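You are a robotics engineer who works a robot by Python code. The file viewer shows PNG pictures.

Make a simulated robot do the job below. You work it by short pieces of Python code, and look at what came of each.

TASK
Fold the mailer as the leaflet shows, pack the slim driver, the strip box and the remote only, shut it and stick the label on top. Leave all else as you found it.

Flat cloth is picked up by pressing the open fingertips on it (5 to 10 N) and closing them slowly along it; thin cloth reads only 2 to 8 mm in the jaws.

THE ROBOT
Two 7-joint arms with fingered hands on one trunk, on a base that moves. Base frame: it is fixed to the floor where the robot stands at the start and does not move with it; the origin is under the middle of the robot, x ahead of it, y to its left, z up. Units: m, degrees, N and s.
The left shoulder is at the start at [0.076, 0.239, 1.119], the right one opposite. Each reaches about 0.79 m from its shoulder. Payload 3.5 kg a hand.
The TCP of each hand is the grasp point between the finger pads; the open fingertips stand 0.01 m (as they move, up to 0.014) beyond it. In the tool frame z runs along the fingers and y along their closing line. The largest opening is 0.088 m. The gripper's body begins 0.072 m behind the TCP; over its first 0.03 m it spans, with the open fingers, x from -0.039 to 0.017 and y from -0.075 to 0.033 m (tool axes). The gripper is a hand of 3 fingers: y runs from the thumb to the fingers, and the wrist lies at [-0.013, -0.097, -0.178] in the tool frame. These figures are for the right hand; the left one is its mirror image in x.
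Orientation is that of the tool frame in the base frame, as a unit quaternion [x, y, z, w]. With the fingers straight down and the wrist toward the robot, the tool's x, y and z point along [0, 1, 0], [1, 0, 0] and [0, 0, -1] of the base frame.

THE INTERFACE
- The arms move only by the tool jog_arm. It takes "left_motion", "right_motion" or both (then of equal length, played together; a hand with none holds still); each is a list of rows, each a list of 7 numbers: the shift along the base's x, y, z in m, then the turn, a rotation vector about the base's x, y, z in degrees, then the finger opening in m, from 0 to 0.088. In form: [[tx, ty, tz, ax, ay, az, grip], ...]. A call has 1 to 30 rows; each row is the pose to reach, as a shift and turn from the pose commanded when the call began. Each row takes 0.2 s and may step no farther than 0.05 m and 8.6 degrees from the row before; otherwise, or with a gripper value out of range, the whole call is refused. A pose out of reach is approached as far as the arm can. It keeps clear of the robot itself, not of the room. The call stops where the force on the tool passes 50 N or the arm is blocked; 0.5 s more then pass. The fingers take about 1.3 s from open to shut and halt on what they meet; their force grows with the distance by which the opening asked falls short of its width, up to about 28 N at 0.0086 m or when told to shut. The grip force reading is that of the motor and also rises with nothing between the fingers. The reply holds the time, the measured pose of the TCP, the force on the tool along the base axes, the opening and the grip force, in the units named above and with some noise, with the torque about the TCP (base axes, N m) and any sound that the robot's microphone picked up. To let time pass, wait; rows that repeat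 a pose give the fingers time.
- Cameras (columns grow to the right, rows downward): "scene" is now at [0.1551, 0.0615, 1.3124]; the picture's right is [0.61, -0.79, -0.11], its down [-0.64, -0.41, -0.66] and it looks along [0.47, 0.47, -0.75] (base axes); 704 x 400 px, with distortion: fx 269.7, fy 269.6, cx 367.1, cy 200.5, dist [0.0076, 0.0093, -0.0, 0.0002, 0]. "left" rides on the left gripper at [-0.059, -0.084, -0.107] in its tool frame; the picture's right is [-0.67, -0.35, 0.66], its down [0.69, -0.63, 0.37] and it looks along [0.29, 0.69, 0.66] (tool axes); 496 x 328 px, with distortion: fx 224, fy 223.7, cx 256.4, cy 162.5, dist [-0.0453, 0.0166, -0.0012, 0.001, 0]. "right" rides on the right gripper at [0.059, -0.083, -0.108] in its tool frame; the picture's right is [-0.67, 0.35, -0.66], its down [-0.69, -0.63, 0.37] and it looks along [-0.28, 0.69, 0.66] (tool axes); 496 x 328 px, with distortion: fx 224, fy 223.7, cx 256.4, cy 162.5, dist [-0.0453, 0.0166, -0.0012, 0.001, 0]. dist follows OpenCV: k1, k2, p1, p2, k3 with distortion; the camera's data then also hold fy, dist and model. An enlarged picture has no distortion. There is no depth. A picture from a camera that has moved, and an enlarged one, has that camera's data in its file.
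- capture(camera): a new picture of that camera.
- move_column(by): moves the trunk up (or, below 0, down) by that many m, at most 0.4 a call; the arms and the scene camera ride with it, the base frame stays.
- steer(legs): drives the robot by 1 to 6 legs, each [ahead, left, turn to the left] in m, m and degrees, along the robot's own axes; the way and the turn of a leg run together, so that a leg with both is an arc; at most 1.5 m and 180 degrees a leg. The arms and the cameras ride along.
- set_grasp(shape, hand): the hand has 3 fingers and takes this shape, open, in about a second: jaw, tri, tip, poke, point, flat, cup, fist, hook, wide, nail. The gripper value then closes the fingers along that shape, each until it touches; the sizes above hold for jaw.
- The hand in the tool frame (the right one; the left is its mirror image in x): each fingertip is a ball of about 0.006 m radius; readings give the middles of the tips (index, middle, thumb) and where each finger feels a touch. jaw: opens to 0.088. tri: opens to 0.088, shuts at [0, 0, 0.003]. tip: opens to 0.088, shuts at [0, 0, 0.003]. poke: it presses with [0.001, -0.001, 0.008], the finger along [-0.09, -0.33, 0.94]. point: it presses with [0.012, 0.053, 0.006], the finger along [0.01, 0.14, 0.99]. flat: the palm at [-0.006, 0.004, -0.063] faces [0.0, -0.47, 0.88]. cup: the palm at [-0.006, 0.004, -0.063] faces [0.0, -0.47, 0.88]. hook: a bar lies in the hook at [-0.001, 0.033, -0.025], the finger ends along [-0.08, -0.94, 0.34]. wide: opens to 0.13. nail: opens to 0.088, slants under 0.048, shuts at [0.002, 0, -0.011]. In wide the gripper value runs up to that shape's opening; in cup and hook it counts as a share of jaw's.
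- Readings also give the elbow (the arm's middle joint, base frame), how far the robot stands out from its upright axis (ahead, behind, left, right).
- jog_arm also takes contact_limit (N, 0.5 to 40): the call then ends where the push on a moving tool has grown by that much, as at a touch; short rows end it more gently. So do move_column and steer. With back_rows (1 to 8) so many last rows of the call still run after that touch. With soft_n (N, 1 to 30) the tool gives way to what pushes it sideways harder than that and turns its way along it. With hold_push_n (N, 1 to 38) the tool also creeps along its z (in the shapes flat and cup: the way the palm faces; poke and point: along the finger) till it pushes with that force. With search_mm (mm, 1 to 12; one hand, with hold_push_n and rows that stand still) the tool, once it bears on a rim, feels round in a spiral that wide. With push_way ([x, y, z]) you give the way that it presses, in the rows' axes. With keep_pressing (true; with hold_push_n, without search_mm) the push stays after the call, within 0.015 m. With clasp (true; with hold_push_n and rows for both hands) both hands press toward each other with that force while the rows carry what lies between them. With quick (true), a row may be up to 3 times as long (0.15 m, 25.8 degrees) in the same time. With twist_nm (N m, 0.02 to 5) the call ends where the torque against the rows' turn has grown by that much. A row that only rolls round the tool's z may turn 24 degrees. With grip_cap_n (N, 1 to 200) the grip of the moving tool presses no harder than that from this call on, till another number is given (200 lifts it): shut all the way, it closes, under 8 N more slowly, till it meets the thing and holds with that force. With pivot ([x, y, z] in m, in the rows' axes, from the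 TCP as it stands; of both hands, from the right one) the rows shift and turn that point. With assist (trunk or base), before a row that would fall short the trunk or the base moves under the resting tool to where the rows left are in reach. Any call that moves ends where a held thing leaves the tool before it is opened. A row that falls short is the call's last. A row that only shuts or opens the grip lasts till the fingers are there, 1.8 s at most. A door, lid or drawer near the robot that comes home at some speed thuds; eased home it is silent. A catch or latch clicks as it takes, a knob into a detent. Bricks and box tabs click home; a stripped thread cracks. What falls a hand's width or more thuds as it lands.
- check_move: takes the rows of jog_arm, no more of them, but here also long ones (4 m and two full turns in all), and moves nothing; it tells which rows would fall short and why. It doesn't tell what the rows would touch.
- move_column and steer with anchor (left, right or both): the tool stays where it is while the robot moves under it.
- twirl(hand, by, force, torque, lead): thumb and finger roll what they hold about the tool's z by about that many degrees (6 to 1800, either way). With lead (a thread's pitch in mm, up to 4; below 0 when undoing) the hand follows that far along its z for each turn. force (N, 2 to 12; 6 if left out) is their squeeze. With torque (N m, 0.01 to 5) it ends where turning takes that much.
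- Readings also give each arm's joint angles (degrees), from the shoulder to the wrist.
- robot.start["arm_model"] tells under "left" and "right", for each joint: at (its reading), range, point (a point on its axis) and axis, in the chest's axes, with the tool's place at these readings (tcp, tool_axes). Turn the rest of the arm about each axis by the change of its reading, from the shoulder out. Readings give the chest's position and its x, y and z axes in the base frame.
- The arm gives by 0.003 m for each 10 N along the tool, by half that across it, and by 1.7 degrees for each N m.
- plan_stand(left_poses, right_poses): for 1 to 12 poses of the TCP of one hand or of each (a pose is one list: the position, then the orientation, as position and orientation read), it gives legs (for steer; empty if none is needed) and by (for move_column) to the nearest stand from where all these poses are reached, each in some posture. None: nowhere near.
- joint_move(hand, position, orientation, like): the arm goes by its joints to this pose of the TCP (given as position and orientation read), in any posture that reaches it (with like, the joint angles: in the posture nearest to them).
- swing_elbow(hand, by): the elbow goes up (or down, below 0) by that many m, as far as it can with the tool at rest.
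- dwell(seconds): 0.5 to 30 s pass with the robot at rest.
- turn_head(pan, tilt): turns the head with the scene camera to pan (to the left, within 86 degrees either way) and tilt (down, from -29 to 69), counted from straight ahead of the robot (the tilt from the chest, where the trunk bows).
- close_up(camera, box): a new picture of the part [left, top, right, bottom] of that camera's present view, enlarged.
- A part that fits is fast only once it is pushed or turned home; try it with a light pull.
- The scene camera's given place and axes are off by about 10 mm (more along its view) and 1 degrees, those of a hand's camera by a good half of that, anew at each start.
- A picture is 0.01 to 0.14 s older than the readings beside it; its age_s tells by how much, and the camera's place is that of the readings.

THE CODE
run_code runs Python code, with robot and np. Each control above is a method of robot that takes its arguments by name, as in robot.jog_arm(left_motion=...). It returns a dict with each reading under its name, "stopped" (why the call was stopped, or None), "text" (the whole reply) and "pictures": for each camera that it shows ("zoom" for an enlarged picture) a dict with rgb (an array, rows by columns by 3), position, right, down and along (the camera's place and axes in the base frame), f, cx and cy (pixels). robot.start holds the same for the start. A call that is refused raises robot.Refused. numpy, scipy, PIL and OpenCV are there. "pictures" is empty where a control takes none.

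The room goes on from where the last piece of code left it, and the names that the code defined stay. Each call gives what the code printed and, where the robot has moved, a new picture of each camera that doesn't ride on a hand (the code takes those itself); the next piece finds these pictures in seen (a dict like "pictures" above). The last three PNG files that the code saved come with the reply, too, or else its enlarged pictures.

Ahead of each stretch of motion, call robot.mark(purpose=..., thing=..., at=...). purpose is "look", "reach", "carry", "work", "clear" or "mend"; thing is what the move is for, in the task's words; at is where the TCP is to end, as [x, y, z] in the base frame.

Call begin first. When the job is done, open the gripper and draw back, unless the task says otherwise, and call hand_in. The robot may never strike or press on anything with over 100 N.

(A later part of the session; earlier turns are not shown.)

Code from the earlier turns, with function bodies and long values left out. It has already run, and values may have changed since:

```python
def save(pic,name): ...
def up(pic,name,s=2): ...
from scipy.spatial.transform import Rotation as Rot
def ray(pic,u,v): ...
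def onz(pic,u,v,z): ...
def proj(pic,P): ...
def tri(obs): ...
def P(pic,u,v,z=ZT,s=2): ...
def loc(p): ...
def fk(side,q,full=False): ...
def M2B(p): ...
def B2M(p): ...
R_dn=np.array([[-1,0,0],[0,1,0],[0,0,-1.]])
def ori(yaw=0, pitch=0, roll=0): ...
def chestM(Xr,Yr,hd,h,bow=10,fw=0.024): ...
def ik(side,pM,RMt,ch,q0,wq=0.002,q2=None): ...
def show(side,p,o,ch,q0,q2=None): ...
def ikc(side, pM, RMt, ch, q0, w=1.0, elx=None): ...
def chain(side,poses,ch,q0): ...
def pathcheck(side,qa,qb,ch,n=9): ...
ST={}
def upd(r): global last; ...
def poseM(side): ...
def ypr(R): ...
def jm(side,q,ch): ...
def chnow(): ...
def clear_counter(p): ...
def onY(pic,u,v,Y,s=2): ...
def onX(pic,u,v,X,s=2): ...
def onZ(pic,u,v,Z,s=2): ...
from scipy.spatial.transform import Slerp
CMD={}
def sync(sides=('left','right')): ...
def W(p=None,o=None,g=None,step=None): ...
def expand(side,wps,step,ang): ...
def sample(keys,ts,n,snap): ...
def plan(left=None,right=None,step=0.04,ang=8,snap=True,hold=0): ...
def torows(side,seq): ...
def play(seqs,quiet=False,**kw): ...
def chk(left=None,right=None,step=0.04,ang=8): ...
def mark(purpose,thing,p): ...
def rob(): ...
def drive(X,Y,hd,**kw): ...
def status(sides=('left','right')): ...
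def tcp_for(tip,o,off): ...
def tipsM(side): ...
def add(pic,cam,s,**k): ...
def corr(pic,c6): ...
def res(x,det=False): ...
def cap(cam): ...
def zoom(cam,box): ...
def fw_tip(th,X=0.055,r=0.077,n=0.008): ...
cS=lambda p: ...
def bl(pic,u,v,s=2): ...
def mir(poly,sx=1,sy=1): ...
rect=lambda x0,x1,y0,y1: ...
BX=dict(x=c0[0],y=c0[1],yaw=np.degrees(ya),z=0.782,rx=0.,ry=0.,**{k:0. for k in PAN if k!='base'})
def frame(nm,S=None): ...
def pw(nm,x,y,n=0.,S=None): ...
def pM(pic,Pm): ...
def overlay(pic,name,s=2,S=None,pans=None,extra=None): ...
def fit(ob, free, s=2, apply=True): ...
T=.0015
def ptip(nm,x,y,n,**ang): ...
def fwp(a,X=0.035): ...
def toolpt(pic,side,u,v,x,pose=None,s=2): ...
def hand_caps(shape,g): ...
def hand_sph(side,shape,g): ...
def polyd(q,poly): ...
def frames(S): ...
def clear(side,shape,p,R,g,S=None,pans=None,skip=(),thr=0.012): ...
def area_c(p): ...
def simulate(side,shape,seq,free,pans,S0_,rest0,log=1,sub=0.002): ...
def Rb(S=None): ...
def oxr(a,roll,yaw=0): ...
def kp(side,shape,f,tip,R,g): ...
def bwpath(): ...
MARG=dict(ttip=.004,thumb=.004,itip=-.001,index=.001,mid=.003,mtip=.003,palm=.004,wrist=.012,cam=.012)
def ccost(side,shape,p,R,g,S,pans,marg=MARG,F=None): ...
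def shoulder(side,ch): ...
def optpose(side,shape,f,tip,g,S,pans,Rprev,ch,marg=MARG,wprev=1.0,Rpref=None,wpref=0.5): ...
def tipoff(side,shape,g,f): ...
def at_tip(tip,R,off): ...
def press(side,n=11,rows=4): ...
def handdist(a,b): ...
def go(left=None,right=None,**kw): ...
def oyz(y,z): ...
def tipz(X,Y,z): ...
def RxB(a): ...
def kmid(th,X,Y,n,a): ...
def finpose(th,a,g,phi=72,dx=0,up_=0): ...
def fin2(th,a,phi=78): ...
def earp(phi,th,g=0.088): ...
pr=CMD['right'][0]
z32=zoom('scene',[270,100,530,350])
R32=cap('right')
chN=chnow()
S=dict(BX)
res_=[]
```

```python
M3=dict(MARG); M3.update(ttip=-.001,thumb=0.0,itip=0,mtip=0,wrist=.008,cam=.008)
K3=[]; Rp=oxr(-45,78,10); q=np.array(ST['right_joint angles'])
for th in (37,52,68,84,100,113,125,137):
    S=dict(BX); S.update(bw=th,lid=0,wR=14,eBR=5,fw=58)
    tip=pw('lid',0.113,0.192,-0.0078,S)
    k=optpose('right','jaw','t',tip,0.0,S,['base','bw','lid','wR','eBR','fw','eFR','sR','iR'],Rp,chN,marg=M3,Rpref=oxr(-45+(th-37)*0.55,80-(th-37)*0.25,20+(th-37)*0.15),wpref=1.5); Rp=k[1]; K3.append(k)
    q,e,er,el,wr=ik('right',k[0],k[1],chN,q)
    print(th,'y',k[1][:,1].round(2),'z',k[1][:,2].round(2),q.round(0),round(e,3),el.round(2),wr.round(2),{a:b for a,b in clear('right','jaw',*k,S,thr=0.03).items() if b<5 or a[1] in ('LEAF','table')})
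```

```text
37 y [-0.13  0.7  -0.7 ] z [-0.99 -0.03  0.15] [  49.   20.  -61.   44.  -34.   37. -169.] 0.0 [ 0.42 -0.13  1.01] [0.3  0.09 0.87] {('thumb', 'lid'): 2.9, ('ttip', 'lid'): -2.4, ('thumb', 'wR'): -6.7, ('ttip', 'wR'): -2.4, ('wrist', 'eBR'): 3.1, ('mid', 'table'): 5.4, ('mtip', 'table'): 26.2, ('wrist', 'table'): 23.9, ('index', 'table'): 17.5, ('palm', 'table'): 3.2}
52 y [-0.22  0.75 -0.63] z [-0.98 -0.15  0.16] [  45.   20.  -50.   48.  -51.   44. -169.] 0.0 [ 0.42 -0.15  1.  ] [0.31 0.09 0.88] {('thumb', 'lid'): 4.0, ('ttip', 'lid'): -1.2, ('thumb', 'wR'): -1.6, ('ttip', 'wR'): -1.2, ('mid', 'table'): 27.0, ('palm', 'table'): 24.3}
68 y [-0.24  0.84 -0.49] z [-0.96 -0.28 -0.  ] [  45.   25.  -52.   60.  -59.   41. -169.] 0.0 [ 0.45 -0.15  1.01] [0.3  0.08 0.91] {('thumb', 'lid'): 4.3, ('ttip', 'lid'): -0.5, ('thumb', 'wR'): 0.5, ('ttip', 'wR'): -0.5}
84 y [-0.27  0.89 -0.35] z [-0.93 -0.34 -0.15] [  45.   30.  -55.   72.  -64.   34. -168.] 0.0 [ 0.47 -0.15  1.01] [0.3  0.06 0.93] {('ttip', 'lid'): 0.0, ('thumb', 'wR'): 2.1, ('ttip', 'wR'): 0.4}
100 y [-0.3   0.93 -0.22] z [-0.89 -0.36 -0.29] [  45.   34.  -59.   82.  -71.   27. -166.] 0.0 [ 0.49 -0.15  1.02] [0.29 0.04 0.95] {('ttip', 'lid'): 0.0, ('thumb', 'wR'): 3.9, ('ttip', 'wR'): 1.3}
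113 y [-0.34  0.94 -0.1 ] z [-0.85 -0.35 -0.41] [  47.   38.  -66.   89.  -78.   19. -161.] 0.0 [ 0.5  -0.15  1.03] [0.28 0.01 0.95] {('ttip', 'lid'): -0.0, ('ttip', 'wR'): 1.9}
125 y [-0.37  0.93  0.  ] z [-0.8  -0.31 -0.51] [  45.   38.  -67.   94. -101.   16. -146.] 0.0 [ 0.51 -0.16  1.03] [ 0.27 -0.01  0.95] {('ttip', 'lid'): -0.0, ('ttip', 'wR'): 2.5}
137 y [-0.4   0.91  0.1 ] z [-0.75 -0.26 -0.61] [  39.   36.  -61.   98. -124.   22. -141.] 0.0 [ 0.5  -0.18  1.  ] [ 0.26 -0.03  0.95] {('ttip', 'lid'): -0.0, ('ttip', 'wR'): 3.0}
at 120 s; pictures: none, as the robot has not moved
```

```python
K3=[]; Rp=oxr(-48,84,8)
for th in (38,52,68,84,100,113,125,137):
    S=dict(BX); S.update(bw=th,lid=0,wR=10,eBR=6,fw=58)
    tip=pw('lid',0.117-min(0.004,(th-38)*0.0001),0.184+min(0.005,(th-38)*0.0001),-0.0082,S)
    k=optpose('right','jaw','t',tip,0.0,S,['base','bw','lid','wR','eBR','fw','eFR','sR','iR'],Rp,chN,marg=M3,Rpref=oxr(-48+(th-38)*0.58,84-(th-38)*0.3,12+(th-38)*0.24),wpref=1.5); Rp=k[1]; K3.append(k)
    print(th,'y',k[1][:,1].round(2),'z',k[1][:,2].round(2),{a:b for a,b in clear('right','jaw',*k,S,thr=0.03).items() if b<4 or a[1] in ('LEAF','table')})
k0=K3[0]; nrm=frame('lid')[0][:,2]
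ent=[(k0[0]+Rb()@[0.115,0,0]+nrm*0.012+[0,-0.02,0.015],Slerp([0,1],Rot.from_matrix([CMD['right'][1],k0[1]]))(0.85).as_matrix(),0.0),(k0[0]+Rb()@[0.07,0,0]+nrm*0.0,k0[1],0.0),(k0[0]+Rb()@[0.03,0,0]-nrm*0.003,k0[1],0.0),(k0[0]-nrm*0.003,k0[1],0.0)]
seq=plan(right=[W(*k) for k in ent],snap=False)['right']; q=np.array(ST['right_joint angles'])
for k in seq:
    q,e,er,el,wr=ik('right',k[0],k[1],chN,q); print(q.round(0),round(e,3),el.round(2),{a:b for a,b in clear('right','jaw',*k,thr=0.03).items() if b<6 or a[1]=='LEAF'})
for k in K3:
    q,e,er,el,wr=ik('right',k[0],k[1],chN,q); print(q.round(0),round(e,3),el.round(2))
```

```text
38 y [-0.12  0.77 -0.63] z [-0.99 -0.07  0.1 ] {('ttip', 'bw'): 3.7, ('ttip', 'lid'): -1.1, ('thumb', 'wR'): -3.3, ('ttip', 'wR'): -2.0, ('thumb', 'eBR'): 2.5, ('wrist', 'eBR'): 3.7, ('mid', 'table'): 6.2, ('mtip', 'table'): 24.1, ('wrist', 'table'): 20.2, ('index', 'table'): 19.8, ('palm', 'table'): 3.8}
52 y [-0.22  0.77 -0.6 ] z [-0.98 -0.15  0.16] {('ttip', 'lid'): -0.4, ('thumb', 'wR'): -1.3, ('ttip', 'wR'): -0.4, ('mid', 'table'): 21.9, ('wrist', 'table'): 25.7, ('palm', 'table'): 19.1}
68 y [-0.25  0.82 -0.52] z [-0.96 -0.26  0.04] {('ttip', 'lid'): 0.1, ('thumb', 'wR'): -0.1, ('ttip', 'wR'): 0.1}
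84 y [-0.23  0.89 -0.39] z [-0.95 -0.29 -0.11] {('ttip', 'lid'): 0.4, ('thumb', 'wR'): 1.1, ('ttip', 'wR'): 0.4}
100 y [-0.26  0.93 -0.25] z [-0.91 -0.32 -0.26] {('ttip', 'lid'): 0.4, ('thumb', 'wR'): 3.0, ('ttip', 'wR'): 1.4}
113 y [-0.31  0.94 -0.12] z [-0.86 -0.33 -0.39] {('ttip', 'lid'): 0.4, ('ttip', 'wR'): 2.2}
125 y [-0.35  0.94 -0.01] z [-0.81 -0.31 -0.5 ] {('ttip', 'lid'): 0.4, ('ttip', 'wR'): 2.8}
137 y [-0.4   0.91  0.09] z [-0.75 -0.27 -0.61] {('ttip', 'lid'): 0.4, ('ttip', 'wR'): 3.4}
[ 16.  35. -23. 100.  91. -50. -76.] 0.0 [ 0.53 -0.28  0.96] {}
[ 18.  35. -24.  99.  93. -51. -69.] 0.0 [ 0.53 -0.27  0.96] {}
[ 19.  35. -24.  97.  95. -52. -62.] 0.0 [ 0.53 -0.26  0.97] {}
[ 21.  35. -24.  95.  97. -52. -56.] 0.0 [ 0.53 -0.26  0.97] {}
[ 22.  35. -25.  93.  99. -53. -49.] 0.0 [ 0.53 -0.25  0.97] {}
[ 23.  35. -25.  91. 102. -53. -43.] 0.0 [ 0.52 -0.24  0.97] {}
[ 24.  35. -25.  89. 104. -53. -38.] 0.0 [ 0.52 -0.24  0.98] {}
[ 25.  35. -26.  87. 107. -54. -32.] 0.0 [ 0.52 -0.23  0.98] {}
[ 26.  35. -26.  85. 109. -54. -27.] 0.0 [ 0.52 -0.23  0.98] {}
[ 27.  35. -27.  82. 112. -54. -21.] 0.0 [ 0.52 -0.23  0.98] {}
[ 28.  35. -27.  80. 114. -54. -16.] 0.0 [ 0.52 -0.22  0.98] {}
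[ 28.  35. -28.  78. 117. -54. -11.] 0.0 [ 0.52 -0.22  0.98] {}
[ 29.  34. -29.  76. 119. -54.  -6.] 0.0 [ 0.51 -0.22  0.98] {}
[ 29.  34. -29.  75. 121. -54.  -0.] 0.0 [ 0.51 -0.21  0.98] {}
[ 30.  34. -30.  73. 124. -53.   5.] 0.0 [ 0.51 -0.21  0.98] {}
[ 30.  34. -31.  72. 126. -53.  10.] 0.0 [ 0.51 -0.21  0.98] {}
[ 30.  34. -31.  71. 128. -52.  16.] 0.0 [ 0.51 -0.21  0.98] {}
[ 30.  34. -32.  70. 130. -51.  21.] 0.0 [ 0.51 -0.21  0.98] {}
[ 30.  33. -33.  69. 131. -50.  27.] 0.0 [ 0.51 -0.21  0.98] {}
[ 32.  31. -34.  65. 133. -49.  31.] 0.0 [ 0.49 -0.2   0.98] {}
[ 34.  28. -35.  60. 135. -48.  35.] 0.0 [ 0.48 -0.19  0.98] {}
[ 35.  25. -36.  55. 137. -48.  39.] 0.0 [ 0.46 -0.19  0.98] {}
[ 38.  20. -37.  50. 136. -46.  38.] 0.0 [ 0.43 -0.17  0.98] {('ttip', 'wR'): 3.9, ('mid', 'table'): 4.3, ('palm', 'table'): 1.8}
[ 42.  15. -37.  44. 135. -44.  36.] 0.0 [ 0.4  -0.16  0.98] {('thumb', 'bw'): 4.8, ('ttip', 'bw'): 3.7, ('ttip', 'lid'): -1.8, ('thumb', 'wR'): -5.5, ('ttip', 'wR'): -3.6, ('thumb', 'eBR'): 2.3, ('wrist', 'eBR'): 3.7, ('mid', 'table'): 3.7, ('palm', 'table'): 1.2}
[ 41.  15. -38.  46. 135. -43.  37.] 0.0 [ 0.4  -0.16  0.98]
[ 40.  16. -36.  48. 138. -49.  37.] 0.0 [ 0.41 -0.16  0.98]
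[ 40.  21. -41.  59. 132. -47.  39.] 0.0 [ 0.43 -0.16  0.99]
[ 39.  26. -46.  73. 119. -38.  40.] 0.0 [ 0.46 -0.17  0.99]
[ 38.  30. -49.  82. 109. -33.  40.] 0.0 [ 0.48 -0.18  0.99]
[ 37.  32. -51.  88.  98. -30.  39.] 0.0 [ 0.49 -0.18  0.99]
[ 35.  32. -52.  93.  86. -30.  41.] 0.0 [ 0.49 -0.19  0.99]
[ 33.  31. -52.  97.  73. -31.  41.] 0.0 [ 0.49 -0.2   0.98]
at 120 s; pictures: none, as the robot has not moved
```

```python
status()
s=cap('scene'); overlay(s,'s.png')
l=cap('left'); up(l,'l.png')
r=cap('right'); up(r,'r.png')
print(BX)
import inspect
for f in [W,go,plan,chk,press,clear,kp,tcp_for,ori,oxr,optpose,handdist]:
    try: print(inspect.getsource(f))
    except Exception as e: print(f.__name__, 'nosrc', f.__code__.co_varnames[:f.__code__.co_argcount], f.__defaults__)
print(type(ent),len(ent)); print(ent[0]); print(K3[0])
```

```text
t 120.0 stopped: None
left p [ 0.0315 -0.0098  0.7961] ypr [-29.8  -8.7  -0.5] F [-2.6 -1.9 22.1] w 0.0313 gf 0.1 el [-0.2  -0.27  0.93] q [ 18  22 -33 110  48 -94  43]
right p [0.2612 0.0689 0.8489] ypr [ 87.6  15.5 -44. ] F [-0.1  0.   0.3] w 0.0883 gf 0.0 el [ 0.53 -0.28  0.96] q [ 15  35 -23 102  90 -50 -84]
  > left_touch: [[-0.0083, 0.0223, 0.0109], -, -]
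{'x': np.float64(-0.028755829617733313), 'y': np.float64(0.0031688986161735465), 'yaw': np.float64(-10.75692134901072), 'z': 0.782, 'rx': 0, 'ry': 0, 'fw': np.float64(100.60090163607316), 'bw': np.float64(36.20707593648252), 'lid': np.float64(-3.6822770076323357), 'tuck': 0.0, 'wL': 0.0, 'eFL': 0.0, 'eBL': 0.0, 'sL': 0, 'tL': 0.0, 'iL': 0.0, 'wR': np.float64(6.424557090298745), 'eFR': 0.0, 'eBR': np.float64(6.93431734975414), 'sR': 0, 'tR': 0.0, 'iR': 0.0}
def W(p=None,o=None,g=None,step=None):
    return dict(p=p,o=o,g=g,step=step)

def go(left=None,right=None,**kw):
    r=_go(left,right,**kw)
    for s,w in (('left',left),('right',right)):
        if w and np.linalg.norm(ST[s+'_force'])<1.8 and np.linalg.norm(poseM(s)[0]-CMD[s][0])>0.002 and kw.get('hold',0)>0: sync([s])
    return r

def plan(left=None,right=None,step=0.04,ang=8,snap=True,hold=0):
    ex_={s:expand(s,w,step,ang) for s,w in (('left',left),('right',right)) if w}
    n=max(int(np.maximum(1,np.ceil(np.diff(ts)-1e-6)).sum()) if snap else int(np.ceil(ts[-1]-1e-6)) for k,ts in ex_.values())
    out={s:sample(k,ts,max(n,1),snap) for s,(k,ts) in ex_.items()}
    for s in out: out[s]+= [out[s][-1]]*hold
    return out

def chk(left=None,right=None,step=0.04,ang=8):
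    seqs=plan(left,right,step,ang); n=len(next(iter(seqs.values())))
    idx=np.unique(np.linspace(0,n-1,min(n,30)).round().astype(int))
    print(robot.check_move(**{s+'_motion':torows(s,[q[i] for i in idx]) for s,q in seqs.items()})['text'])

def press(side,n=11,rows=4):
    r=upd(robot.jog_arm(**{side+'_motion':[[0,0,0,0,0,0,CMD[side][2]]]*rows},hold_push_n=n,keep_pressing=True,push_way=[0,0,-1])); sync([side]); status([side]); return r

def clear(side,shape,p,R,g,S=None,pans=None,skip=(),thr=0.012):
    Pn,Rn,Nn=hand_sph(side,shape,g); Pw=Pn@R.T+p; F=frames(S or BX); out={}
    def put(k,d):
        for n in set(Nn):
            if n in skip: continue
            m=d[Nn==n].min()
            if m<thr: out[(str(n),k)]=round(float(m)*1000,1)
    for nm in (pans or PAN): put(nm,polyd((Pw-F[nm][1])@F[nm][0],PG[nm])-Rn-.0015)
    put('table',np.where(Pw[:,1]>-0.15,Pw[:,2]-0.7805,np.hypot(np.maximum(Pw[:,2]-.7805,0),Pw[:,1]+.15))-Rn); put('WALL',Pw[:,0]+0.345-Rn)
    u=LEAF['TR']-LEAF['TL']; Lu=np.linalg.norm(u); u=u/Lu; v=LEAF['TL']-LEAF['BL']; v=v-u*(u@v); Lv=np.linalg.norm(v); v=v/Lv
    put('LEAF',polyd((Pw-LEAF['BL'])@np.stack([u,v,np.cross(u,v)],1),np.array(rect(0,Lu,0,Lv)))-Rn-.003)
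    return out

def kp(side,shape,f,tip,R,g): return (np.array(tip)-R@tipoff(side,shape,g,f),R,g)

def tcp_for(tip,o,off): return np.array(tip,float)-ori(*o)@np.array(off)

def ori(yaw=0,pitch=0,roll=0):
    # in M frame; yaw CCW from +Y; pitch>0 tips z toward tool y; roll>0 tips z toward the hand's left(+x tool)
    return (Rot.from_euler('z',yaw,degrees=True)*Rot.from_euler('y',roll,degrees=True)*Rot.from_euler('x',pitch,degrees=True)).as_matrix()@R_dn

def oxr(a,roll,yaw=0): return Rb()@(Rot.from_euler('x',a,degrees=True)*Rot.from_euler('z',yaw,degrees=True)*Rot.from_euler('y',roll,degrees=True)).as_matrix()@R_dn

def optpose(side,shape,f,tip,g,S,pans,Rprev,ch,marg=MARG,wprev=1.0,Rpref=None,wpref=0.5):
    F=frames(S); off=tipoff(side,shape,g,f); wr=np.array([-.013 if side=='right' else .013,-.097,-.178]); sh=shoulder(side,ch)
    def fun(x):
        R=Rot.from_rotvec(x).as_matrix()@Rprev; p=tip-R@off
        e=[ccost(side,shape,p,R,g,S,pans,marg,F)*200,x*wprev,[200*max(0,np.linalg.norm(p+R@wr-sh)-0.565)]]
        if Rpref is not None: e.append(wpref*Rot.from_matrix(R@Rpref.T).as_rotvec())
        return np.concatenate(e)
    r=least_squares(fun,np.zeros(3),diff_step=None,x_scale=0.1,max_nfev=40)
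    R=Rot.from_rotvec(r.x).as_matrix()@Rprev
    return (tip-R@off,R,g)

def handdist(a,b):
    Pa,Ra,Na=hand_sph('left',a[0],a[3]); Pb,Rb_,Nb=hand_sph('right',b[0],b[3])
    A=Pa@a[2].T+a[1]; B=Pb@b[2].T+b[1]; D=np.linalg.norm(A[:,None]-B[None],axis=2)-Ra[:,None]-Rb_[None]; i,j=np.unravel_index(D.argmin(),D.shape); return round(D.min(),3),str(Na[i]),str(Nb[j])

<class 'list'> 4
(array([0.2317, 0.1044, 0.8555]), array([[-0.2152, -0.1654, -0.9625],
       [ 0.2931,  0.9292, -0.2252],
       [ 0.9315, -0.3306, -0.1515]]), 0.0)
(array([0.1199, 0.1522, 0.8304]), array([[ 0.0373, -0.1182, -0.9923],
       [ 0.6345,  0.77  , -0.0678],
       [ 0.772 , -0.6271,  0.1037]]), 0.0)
at 120 s; pictures: s.png, l.png, r.png
```

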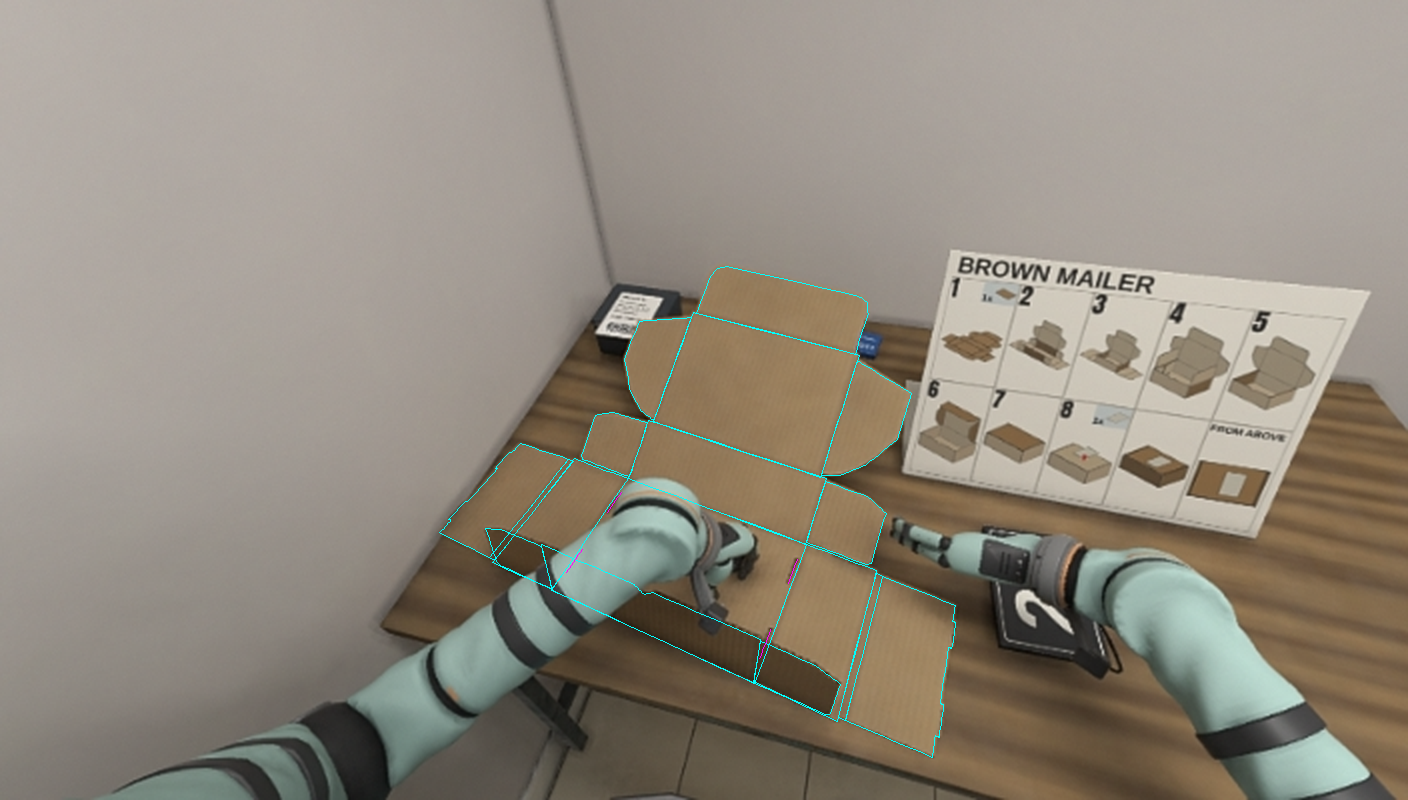

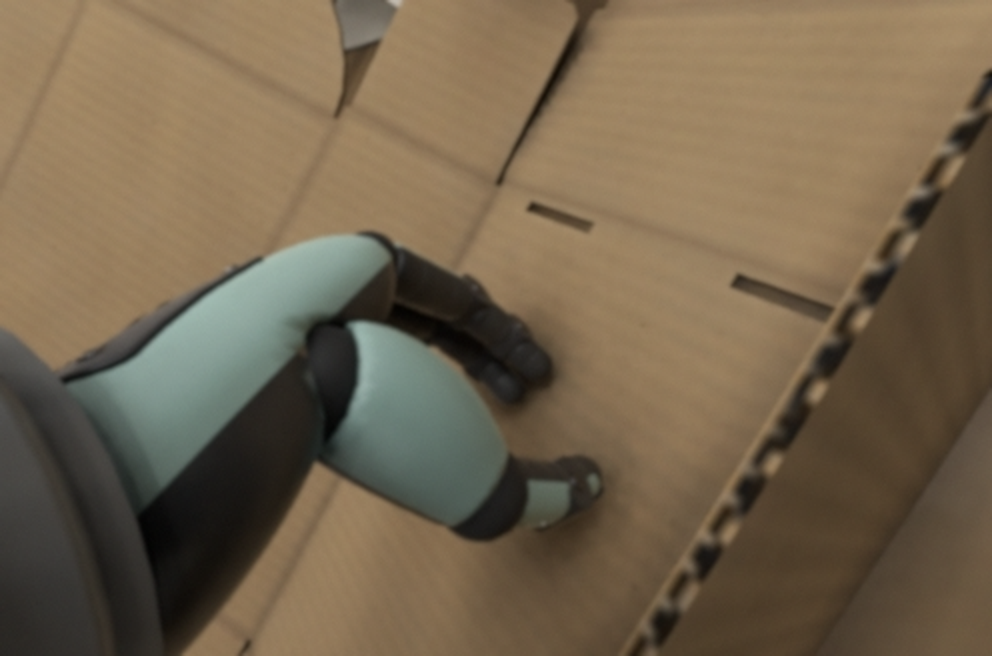

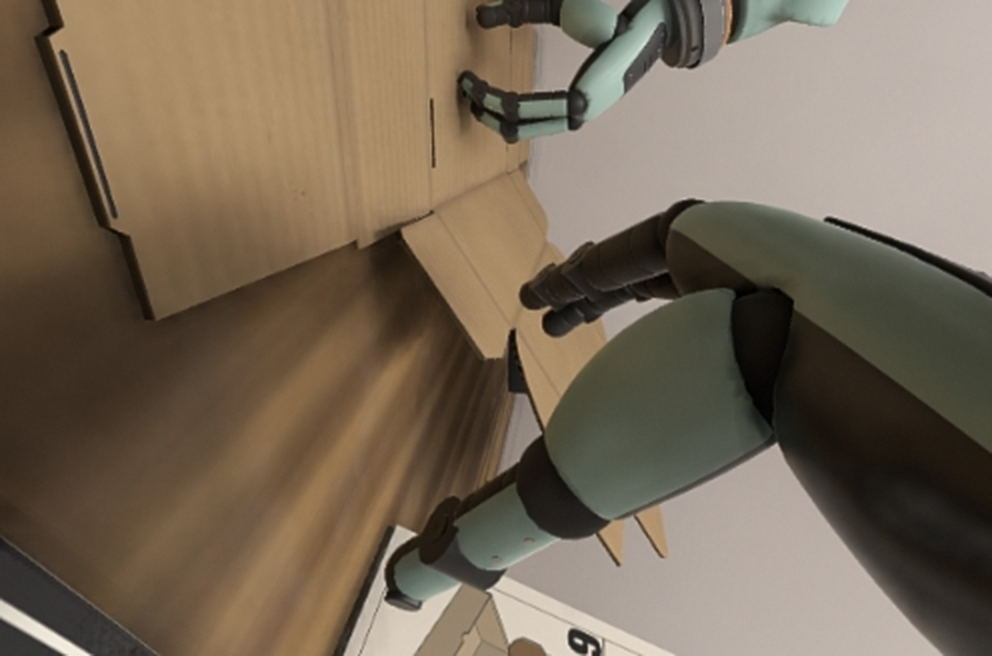

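```python
def ypr(R):
    e=Rot.from_matrix(R@R_dn.T).as_euler('ZYX',degrees=True); return np.round([e[0],e[2],e[1]],1)
for p,R,g in ent: print('ent',p.round(4),ypr(R),clear('right','jaw',p,R,g))
for (p,R,g),b in zip(K3,[38,52,68,84,100,113,125,137]):
    S=dict(BX,bw=b,fw=58)
    print(b,p.round(4),ypr(R),clear('right','jaw',p,R,g,S,thr=0.006))
pl=pw('base',0.075,-0.04,0.0145); print(pl)
Rl=Rb()@ori(-15,16,10)
for b in (100,120,130,137):
    print(b,clear('left','jaw',pl,Rl,0,dict(BX,bw=b,fw=58,lid=0),thr=0.015))
```

```text
ent [0.2317 0.1044 0.8555] [-53.7 -65.4  68.7] {}
ent [0.1886 0.1392 0.8304] [-93.4 -99.4  50.5] {('ttip', 'eBR'): 11.6, ('mid', 'table'): 6.2, ('palm', 'table'): 3.8}
ent [0.1496 0.1482 0.8278] [-93.4 -99.4  50.5] {('itip', 'wR'): 11.6, ('thumb', 'wR'): 6.0, ('ttip', 'wR'): 2.1, ('thumb', 'eBR'): 5.4, ('ttip', 'eBR'): 9.1, ('mid', 'table'): 3.7, ('palm', 'table'): 1.2}
ent [0.1202 0.1538 0.8278] [-93.4 -99.4  50.5] {('thumb', 'bw'): 4.8, ('ttip', 'bw'): 3.7, ('itip', 'lid'): 9.3, ('thumb', 'lid'): 6.7, ('ttip', 'lid'): -1.8, ('itip', 'wR'): 11.7, ('thumb', 'wR'): -5.5, ('ttip', 'wR'): -3.6, ('thumb', 'eBR'): 2.3, ('ttip', 'eBR'): 6.9, ('wrist', 'eBR'): 3.7, ('mid', 'table'): 3.7, ('palm', 'table'): 1.2}
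38 [0.1199 0.1522 0.8304] [-93.4 -99.4  50.5] {('thumb', 'bw'): 4.9, ('ttip', 'bw'): 3.7, ('ttip', 'lid'): -1.8, ('thumb', 'wR'): -5.6, ('ttip', 'wR'): -3.6, ('thumb', 'eBR'): 2.6, ('wrist', 'eBR'): 3.9, ('palm', 'table'): 3.8}
52 [0.1151 0.1387 0.8495] [ -93.6 -105.4   51.5] {('ttip', 'lid'): -1.2, ('thumb', 'wR'): -3.9, ('ttip', 'wR'): -1.4}
68 [0.1093 0.1182 0.8674] [-78.4 -94.3  58.5] {('thumb', 'lid'): 5.0, ('ttip', 'lid'): -0.9, ('thumb', 'wR'): -4.0, ('ttip', 'wR'): -0.9}
84 [0.1035 0.0934 0.8792] [-58.2 -74.   65.7] {('thumb', 'lid'): 4.1, ('ttip', 'lid'): -0.8, ('thumb', 'wR'): -2.7, ('ttip', 'wR'): -0.8}
100 [0.0979 0.066  0.8822] [-26.6 -44.3  68.9] {('thumb', 'lid'): 4.9, ('ttip', 'lid'): -0.6, ('thumb', 'wR'): 1.1, ('ttip', 'wR'): 0.1}
113 [0.0933 0.044  0.8787] [  1.7 -17.7  66.1] {('thumb', 'lid'): 5.8, ('ttip', 'lid'): -0.6, ('thumb', 'wR'): 2.9, ('ttip', 'wR'): 1.1}
125 [0.0892 0.0249 0.871 ] [19.5 -1.3 59.9] {('ttip', 'lid'): -0.6, ('thumb', 'wR'): 4.6, ('ttip', 'wR'): 1.7}
137 [0.0855 0.0078 0.8594] [30.4  8.4 52. ] {('mtip', 'bw'): 5.4, ('mtip', 'lid'): 5.2, ('ttip', 'lid'): -0.6, ('ttip', 'wR'): 2.3}
[ 0.0375 -0.0501  0.7965]
100 {('itip', 'base'): 4.6, ('mtip', 'base'): 7.0, ('ttip', 'base'): 2.1, ('wrist', 'fw'): 3.4, ('itip', 'table'): 7.6, ('mtip', 'table'): 10.0, ('ttip', 'table'): 5.1}
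120 {('itip', 'base'): 4.6, ('mtip', 'base'): 7.0, ('ttip', 'base'): 2.1, ('wrist', 'fw'): 3.4, ('itip', 'table'): 7.6, ('mtip', 'table'): 10.0, ('ttip', 'table'): 5.1}
130 {('itip', 'base'): 4.6, ('mtip', 'base'): 7.0, ('ttip', 'base'): 2.1, ('wrist', 'fw'): 3.4, ('itip', 'table'): 7.6, ('mtip', 'table'): 10.0, ('ttip', 'table'): 5.1}
137 {('itip', 'base'): 4.6, ('mtip', 'base'): 7.0, ('ttip', 'base'): 2.1, ('wrist', 'fw'): 3.4, ('mid', 'lid'): 7.2, ('index', 'lid'): 12.2, ('palm', 'lid'): 4.4, ('wrist', 'tuck'): 3.3, ('itip', 'table'): 7.6, ('mtip', 'table'): 10.0, ('ttip', 'table'): 5.1}
at 120 s; pictures: none, as the robot has not moved
```

```python
R1=Rb()@ori(-15,-18,5)
p1=pw('base',0.075,-0.036,0.0135)
print(clear('left','jaw',p1,R1,0,thr=0.02))
p0,R0=poseM('left')[:2]
for t in (0.25,.5,.75):
    p=p0+(p1-p0)*t+[0,0,0.006]; R=Rot.from_rotvec(Rot.from_matrix(R1@R0.T).as_rotvec()*t).as_matrix()@R0
    print(t,clear('left','jaw',p,R,0.03*(1-t),thr=0.012))
ch=chnow()
q0=np.array(ST['left_joints']) if 'left_joints' in ST else None
print([k for k in ST])
```

```text
{('mid', 'base'): 9.2, ('itip', 'base'): 0.8, ('mtip', 'base'): 2.0, ('ttip', 'base'): 4.9, ('index', 'base'): 7.9, ('thumb', 'fw'): 10.9, ('mid', 'table'): 12.2, ('itip', 'table'): 3.8, ('mtip', 'table'): 5.0, ('ttip', 'table'): 7.9, ('index', 'table'): 10.9}
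0.25 {('itip', 'base'): 6.0, ('mtip', 'base'): 6.2, ('itip', 'table'): 9.0, ('mtip', 'table'): 9.2}
0.5 {('itip', 'base'): 6.0, ('mtip', 'base'): 6.5, ('itip', 'table'): 9.0, ('mtip', 'table'): 9.5}
0.75 {('itip', 'base'): 6.3, ('mtip', 'base'): 7.1, ('ttip', 'base'): 11.7, ('itip', 'table'): 9.3, ('mtip', 'table'): 10.1}
['stopped', 'time_s', 'left_position', 'left_orientation', 'left_force', 'left_moment', 'left_width', 'left_gripper_force', 'left_shape', 'left_fingertips', 'left_joint angles', 'left_elbow', 'right_position', 'right_orientation', 'right_force', 'right_moment', 'right_width', 'right_gripper_force', 'right_shape', 'right_fingertips', 'right_joint angles', 'right_elbow', 'trunk travel left (down, up)', 'robot x, y, heading', 'stands out', 'chest position', 'chest axes', 'head pan, tilt', 'the right forearm leant on something, up to 54 N', 'stops so far', 'stopped (right hand)', 'the right forearm leant on something, up to 32 N', "left joints allow a turn about the tool's z of", 'the left forearm leant on something, up to 33 N', 'stopped in row 2 (left hand)', "right joints allow a turn about the tool's z of", 'left_touch', 'stopped in row 8 (left hand)', 'left_mean force', 'right_mean force', 'right_touch', 'stopped in row 5 (right hand)', 'stopped in row 7 (right hand)', 'left_still pressing with']
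at 120 s; pictures: none, as the robot has not moved
```

```python
qL=np.array(ST['left_joint angles']); qR=np.array(ST['right_joint angles'])
for p,R in ((p1,R1),(pl,Rl)):
    q,e,er,el,wr=ikc('left',p,R,ch,qL); print(q.round(),round(e,4),round(er,1),el.round(3),wr.round(3))
chk(left=[W(p0+[0,0,0.006],None,0.03),W(p1+[0,0,.005],R1,0.0),W(p1,R1,0),W(pl,Rl,0)])
```

```text
[ 43.  38. -67. 112.  60. -97.  81.] 0.0 0.0 [-0.246 -0.17   1.02 ] [ 0.026 -0.082  0.995]
[  2.  29. -46. 121.   1. -64.  48.] 0.0 0.0 [-0.236 -0.364  0.93 ] [-0.013 -0.184  0.941]
every row is in reach
left fingertips at the last pose, as now bent (base frame): [[0.541, 0.364, 0.789], [0.541, 0.377, 0.792], [0.499, 0.371, 0.78]]
at 120 s; pictures: scene
```

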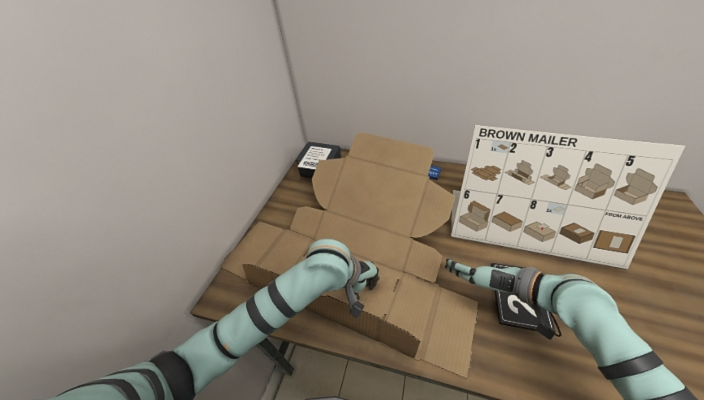

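```python
for o in [(-15,-18,5),(-20,-12,3),(-20,-8,3),(-15,-10,5),(-15,-5,5)]:
    R=Rb()@ori(*o); q,e,er,el,wr=ikc('left',p1,R,ch,qL)
    print(o,q.round(),el.round(3),{k:v for k,v in clear('left','jaw',p1,R,0,thr=0.012).items() if k[1] not in('table','base')})
```

```text
(-15, -18, 5) [ 43.  38. -67. 112.  60. -97.  81.] [-0.246 -0.17   1.02 ] {('thumb', 'fw'): 10.9}
(-20, -12, 3) [ 31.  36. -56. 115.  52. -93.  65.] [-0.252 -0.22   0.983] {('thumb', 'fw'): 7.3}
(-20, -8, 3) [ 23.  33. -50. 116.  45. -91.  59.] [-0.247 -0.252  0.962] {('thumb', 'fw'): 4.7}
(-15, -10, 5) [ 27.  33. -54. 116.  46. -97.  70.] [-0.243 -0.234  0.969] {('thumb', 'fw'): 5.2}
(-15, -5, 5) [ 19.  30. -48. 118.  37. -93.  61.] [-0.235 -0.274  0.947] {('thumb', 'fw'): 2.0}
at 120 s; pictures: none, as the robot has not moved
```

```python
R1=Rb()@ori(-20,-9,3)
sync(['left'])
mark('work','mailer base (hold it down)',p1)
go(left=[W(p0+[0,0,0.005],None,0.028),W(p1+[0,0,.004],R1,0.0,0.02),W(p1+[0,0,0.0005],R1,0)],hold=2)
press('left',22,5)
s=cap('scene'); overlay(s,'s.png')
```

```text
t 121.7 stopped: None
left p [ 0.0369 -0.048   0.793 ] ypr [-30.9 -10.2   3.2] F [ 1.7  0.2 13.9] w 0.0 gf 22.8 el [-0.2  -0.3   0.93] q [  14   21  -37  116   43 -100   46]
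  > left_touch: [-, [0.0059, 0.0012, 0.0067], -]
t 122.8 stopped: None
left p [ 0.0379 -0.0468  0.7907] ypr [-31.   -9.9   3.4] F [-1.   1.  22.6] w 0.0 gf 28.1 el [-0.2  -0.3   0.92] q [ 14  21 -38 115  42 -99  46]
  > left_touch: [-, [0.0067, 0.0021, 0.004], [0.0012, 0.0029, 0.0]]
at 123 s; pictures: scene, s.png
```

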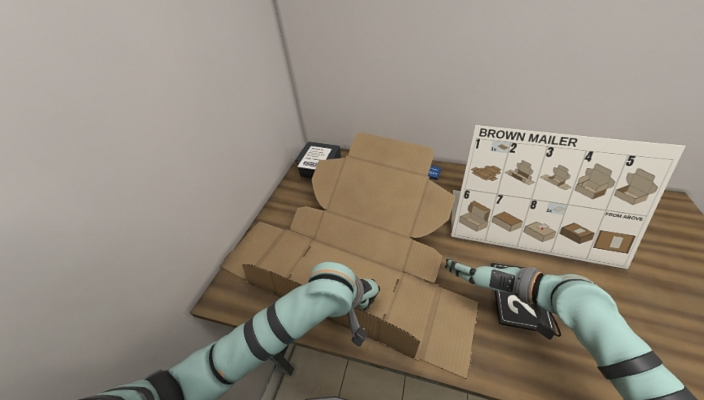

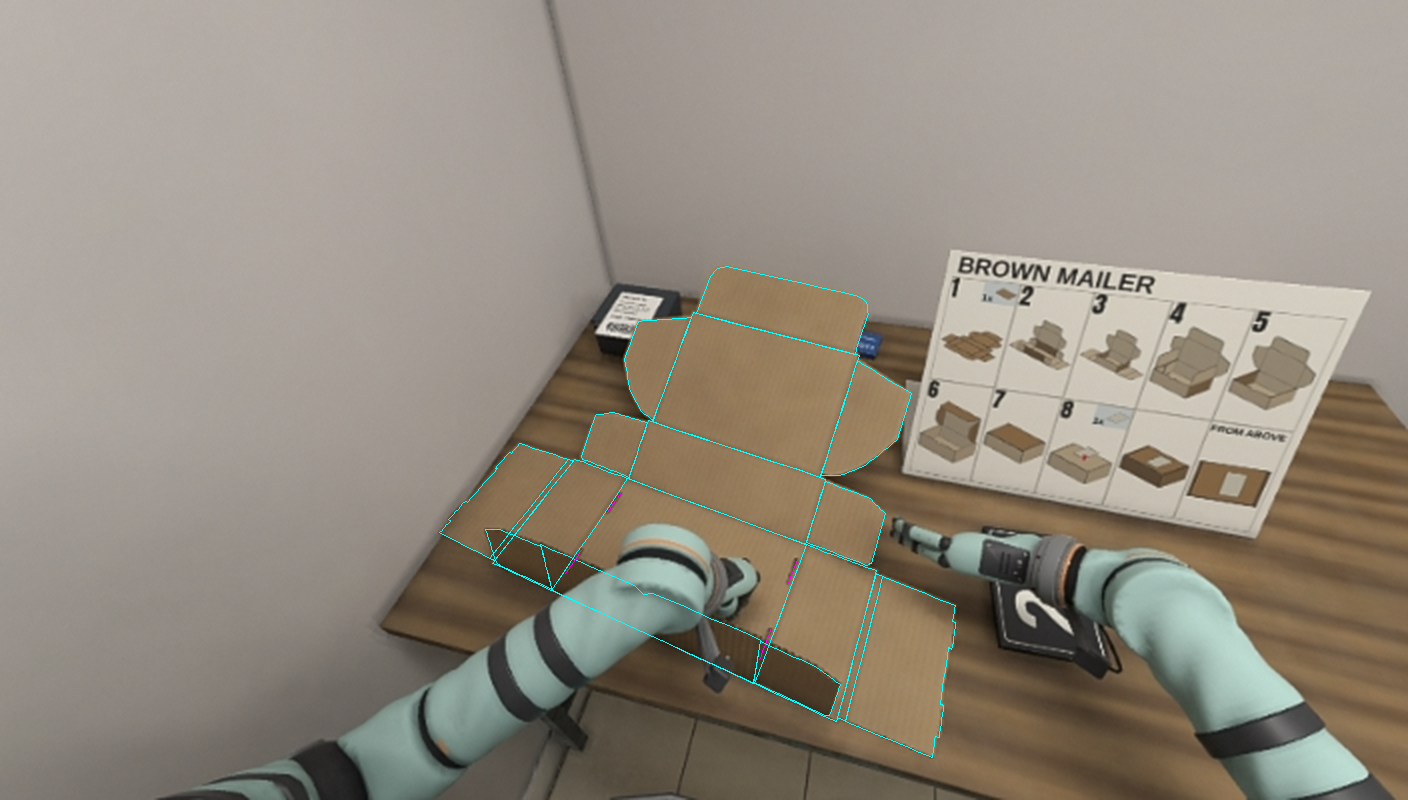

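```python
pc=poseM('left')[0]
pt=pc+Rb()@np.array([0.0,-0.004,0.001])
go(left=[W(pt,Rl,0)],ang=5,hold=2,hold_push_n=22,keep_pressing=True,push_way=[0,0,-1]); sync(['left'])
s=cap('scene'); overlay(s,'s.png')
r=cap('right'); overlay(r,'r.png')
```

```text
t 124.7 stopped: None
left p [ 0.0367 -0.0559  0.7929] ypr [-26.   14.1   9.7] F [-2.2 -1.6 23.6] w 0.0 gf 28.1 el [-0.23 -0.37  0.93] q [  1  27 -44 122   3 -66  46]
  > left_touch: [-, -, [-0.0079, -0.0314, -0.0747]]
at 125 s; pictures: scene, s.png, r.png
```

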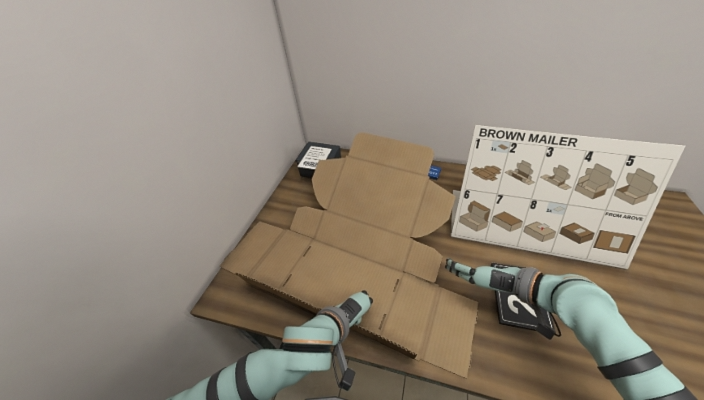

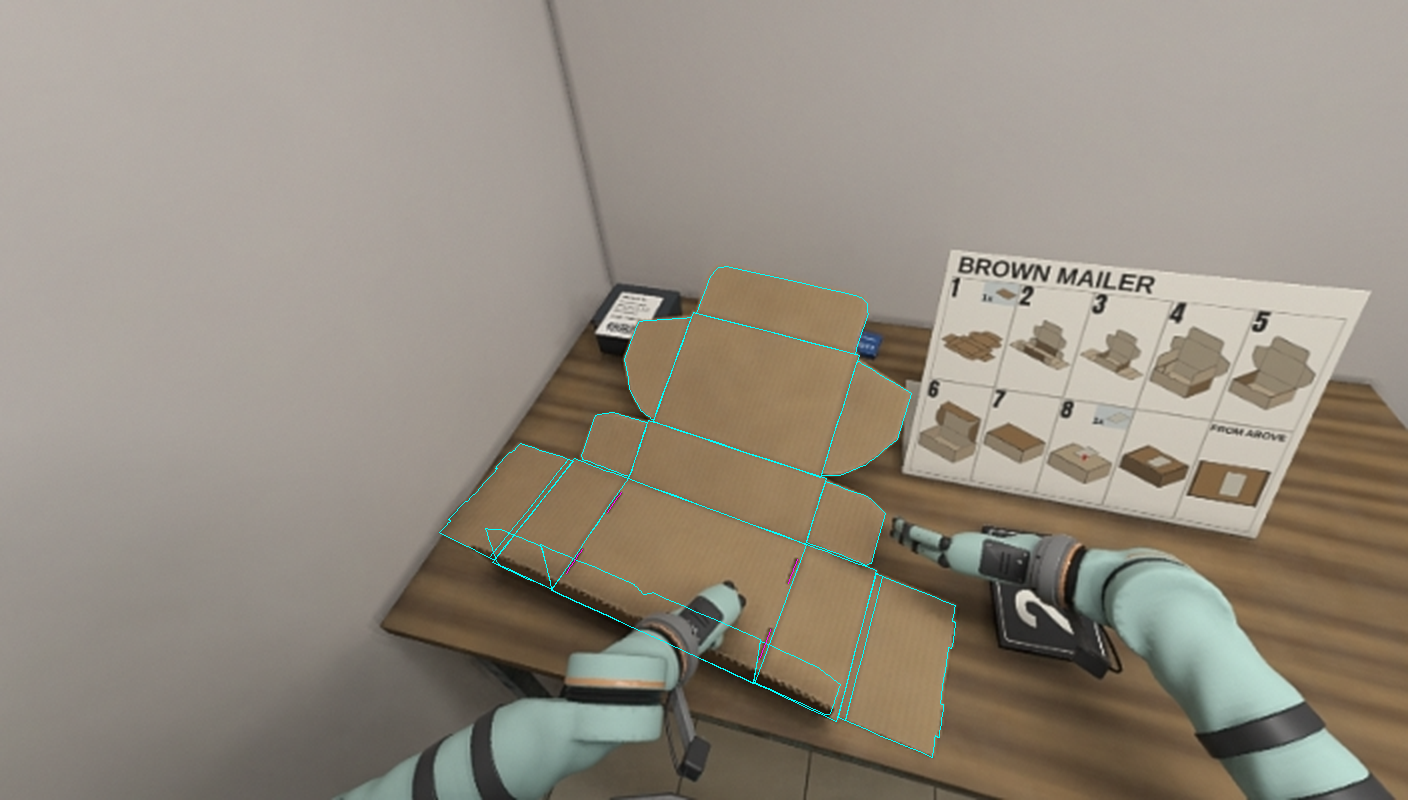

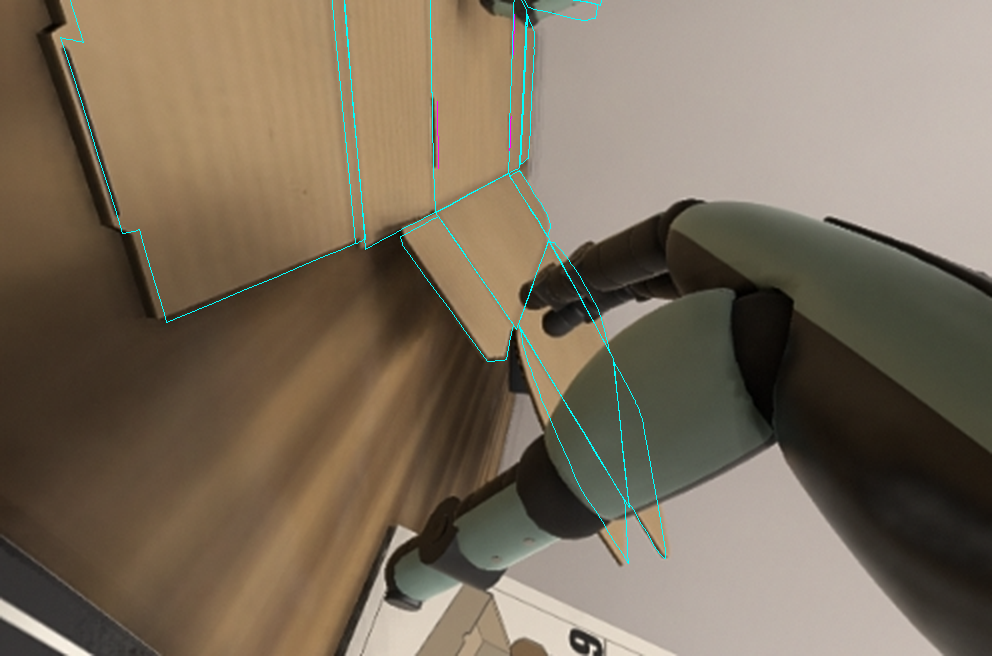

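```python
BX['fw']=60
sync(['right'])
E=[(p+np.array([0,0,dz]),R,g) for (p,R,g),dz in zip(ent,[0,0.002,0.003,0.003])]
pr,Rr=poseM('right')[:2]
wps=[W(pr+[-0.005,0.005,0.004],Rr,0.05)]+[W(*e) for e in E]
seq=plan(right=wps)['right']; ch=chnow(); q=np.array(ST['right_joint angles'])
for i,(p,R,g) in enumerate(seq+K3[1:]):
    q,e,er,el,wr=ikc('right',p,R,ch,q)
    Pn,Rn,Nn=hand_sph('right','jaw',g); Pw=Pn@R.T+p
    m=(Pw[:,0]>0.30); zmin=(Pw[m,2]-Rn[m]).min() if m.any() else np.nan
    print(i,p.round(3),round(g,3),q.round(),round(e,3),'el',el.round(2),'wr',wr.round(2),'zminX>.3',round(zmin,3),clear('right','jaw',p,R,g,thr=0.005) if i<len(seq) else '')
chk(right=wps+[W(*k) for k in K3[1:]])
```

```text
0 [0.261 0.072 0.851] 0.069 [ 14.  30. -18. 101.  89. -56. -84.] 0.0 el [ 0.51 -0.29  0.95] wr [ 0.4  -0.03  0.97] zminX>.3 0.837 {}
1 [0.258 0.074 0.853] 0.05 [ 15.  30. -19. 101.  89. -56. -83.] 0.0 el [ 0.51 -0.29  0.95] wr [ 0.4  -0.02  0.97] zminX>.3 0.851 {}
2 [0.257 0.076 0.854] 0.047 [ 16.  30. -18.  99.  90. -57. -75.] 0.0 el [ 0.51 -0.28  0.95] wr [ 0.4  -0.02  0.97] zminX>.3 0.857 {}
3 [0.256 0.077 0.854] 0.045 [ 17.  29. -18.  98.  91. -59. -68.] 0.0 el [ 0.5  -0.27  0.95] wr [ 0.4  -0.01  0.97] zminX>.3 0.863 {}
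4 [0.254 0.079 0.854] 0.042 [ 18.  29. -17.  96.  92. -60. -61.] 0.0 el [ 0.5  -0.27  0.95] wr [ 0.4  -0.    0.97] zminX>.3 0.87 {}
5 [0.253 0.081 0.854] 0.039 [ 19.  28. -16.  94.  94. -62. -54.] 0.0 el [ 0.5  -0.26  0.95] wr [0.4  0.01 0.97] zminX>.3 0.878 {}
6 [0.251 0.082 0.854] 0.037 [ 20.  27. -15.  93.  95. -64. -47.] 0.0 el [ 0.49 -0.26  0.95] wr [0.4  0.01 0.97] zminX>.3 0.885 {}
7 [0.25  0.084 0.854] 0.034 [ 21.  27. -15.  90.  97. -65. -41.] 0.0 el [ 0.49 -0.25  0.95] wr [0.4  0.02 0.97] zminX>.3 0.893 {}
8 [0.248 0.085 0.854] 0.032 [ 22.  26. -14.  88.  98. -66. -35.] 0.0 el [ 0.48 -0.25  0.95] wr [0.41 0.03 0.97] zminX>.3 0.896 {}
9 [0.247 0.087 0.854] 0.029 [ 22.  25. -13.  86. 100. -68. -29.] 0.0 el [ 0.48 -0.24  0.95] wr [0.41 0.03 0.96] zminX>.3 0.893 {}
10 [0.246 0.089 0.854] 0.026 [ 23.  24. -12.  84. 101. -69. -22.] 0.0 el [ 0.48 -0.24  0.95] wr [0.41 0.04 0.96] zminX>.3 0.889 {}
11 [0.244 0.09  0.855] 0.024 [ 24.  23. -11.  82. 102. -70. -16.] 0.0 el [ 0.47 -0.24  0.95] wr [0.41 0.04 0.95] zminX>.3 0.885 {}
12 [0.243 0.092 0.855] 0.021 [ 24.  22. -10.  80. 103. -71. -10.] 0.0 el [ 0.47 -0.23  0.95] wr [0.42 0.05 0.95] zminX>.3 0.881 {}
13 [0.241 0.093 0.855] 0.018 [ 25.  21.  -9.  78. 104. -72.  -5.] 0.0 el [ 0.46 -0.23  0.95] wr [0.42 0.05 0.94] zminX>.3 0.876 {}
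14 [0.24  0.095 0.855] 0.016 [ 25.  20.  -8.  76. 105. -73.   1.] 0.0 el [ 0.46 -0.23  0.95] wr [0.42 0.05 0.94] zminX>.3 0.871 {}
15 [0.239 0.096 0.855] 0.013 [ 25.  20.  -7.  74. 106. -73.   7.] 0.0 el [ 0.46 -0.23  0.95] wr [0.42 0.05 0.93] zminX>.3 0.865 {}
16 [0.237 0.098 0.855] 0.011 [ 25.  19.  -6.  73. 106. -73.  13.] 0.0 el [ 0.45 -0.23  0.95] wr [0.42 0.06 0.93] zminX>.3 0.86 {}
17 [0.236 0.1   0.855] 0.008 [ 25.  18.  -6.  71. 107. -73.  20.] 0.0 el [ 0.45 -0.23  0.95] wr [0.42 0.06 0.92] zminX>.3 0.855 {}
18 [0.234 0.101 0.855] 0.005 [ 25.  18.  -5.  70. 107. -73.  26.] 0.0 el [ 0.45 -0.23  0.94] wr [0.42 0.05 0.91] zminX>.3 0.849 {}
19 [0.233 0.103 0.855] 0.003 [ 25.  17.  -5.  70. 108. -73.  32.] 0.0 el [ 0.44 -0.23  0.94] wr [0.42 0.05 0.91] zminX>.3 0.841 {}
20 [0.232 0.104 0.855] 0.0 [ 25.  17.  -5.  69. 108. -72.  38.] 0.0 el [ 0.44 -0.23  0.94] wr [0.42 0.05 0.9 ] zminX>.3 0.834 {}
21 [0.221 0.113 0.85 ] 0.0 [ 26.  15.  -5.  66. 108. -70.  42.] 0.0 el [ 0.43 -0.23  0.94] wr [0.41 0.06 0.89] zminX>.3 0.826 {}
22 [0.21  0.122 0.844] 0.0 [ 27.  14.  -6.  62. 108. -69.  45.] 0.0 el [ 0.42 -0.22  0.94] wr [0.4  0.06 0.88] zminX>.3 0.821 {}
23 [0.199 0.13  0.838] 0.0 [ 29.  12.  -6.  58. 108. -67.  48.] 0.0 el [ 0.41 -0.21  0.95] wr [0.39 0.06 0.87] zminX>.3 0.811 {}
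24 [0.189 0.139 0.832] 0.0 [ 31.  11.  -6.  54. 109. -65.  51.] 0.0 el [ 0.4  -0.2   0.95] wr [0.38 0.07 0.87] zminX>.3 0.803 {}
25 [0.169 0.144 0.832] 0.0 [ 32.   9.  -8.  52. 109. -62.  50.] 0.0 el [ 0.4  -0.2   0.95] wr [0.36 0.07 0.86] zminX>.3 0.802 {('palm', 'table'): 5.0}
26 [0.15  0.148 0.831] 0.0 [ 34.   8. -10.  49. 109. -59.  48.] 0.0 el [ 0.39 -0.19  0.96] wr [0.34 0.08 0.86] zminX>.3 0.801 {('thumb', 'wR'): 3.9, ('ttip', 'wR'): -0.6, ('palm', 'table'): 4.2}
27 [0.12  0.154 0.831] 0.0 [ 37.   6. -13.  45. 110. -56.  46.] 0.0 el [ 0.37 -0.18  0.97] wr [0.31 0.08 0.86] zminX>.3 0.801 {('ttip', 'bw'): 4.6, ('ttip', 'lid'): -4.2, ('thumb', 'wR'): -8.2, ('ttip', 'wR'): -6.1, ('thumb', 'eBR'): 4.0, ('wrist', 'eBR'): 4.4, ('palm', 'table'): 4.2}
28 [0.115 0.139 0.849] 0.0 [ 36.   5. -11.  47. 113. -62.  46.] 0.0 el [ 0.37 -0.18  0.96] wr [0.31 0.08 0.87] zminX>.3 0.806 
29 [0.109 0.118 0.867] 0.0 [ 35.  10. -18.  58. 110. -62.  48.] 0.0 el [ 0.39 -0.19  0.96] wr [0.31 0.08 0.9 ] zminX>.3 0.838 
30 [0.104 0.093 0.879] 0.0 [ 32.  16. -27.  73. 104. -53.  48.] 0.0 el [ 0.42 -0.2   0.96] wr [0.3  0.05 0.93] zminX>.3 nan 
31 [0.098 0.066 0.882] 0.0 [ 30.  21. -33.  82.  98. -48.  45.] 0.0 el [ 0.45 -0.21  0.96] wr [0.29 0.03 0.94] zminX>.3 nan 
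32 [0.093 0.044 0.879] 0.0 [ 30.  24. -39.  88.  92. -43.  41.] 0.0 el [ 0.46 -0.21  0.96] wr [0.28 0.01 0.95] zminX>.3 nan 
33 [0.089 0.025 0.871] 0.0 [ 31.  28. -44.  93.  85. -38.  39.] 0.0 el [ 0.48 -0.21  0.97] wr [ 0.27 -0.01  0.95] zminX>.3 nan 
34 [0.086 0.008 0.859] 0.0 [ 31.  30. -50.  96.  74. -33.  40.] 0.0 el [ 0.49 -0.21  0.97] wr [ 0.26 -0.03  0.95] zminX>.3 nan 
every row is in reach
right fingertips at the last pose, as now bent (base frame): [[0.624, 0.39, 0.867], [0.63, 0.385, 0.855], [0.561, 0.312, 0.854]]
at 125 s; pictures: scene
```

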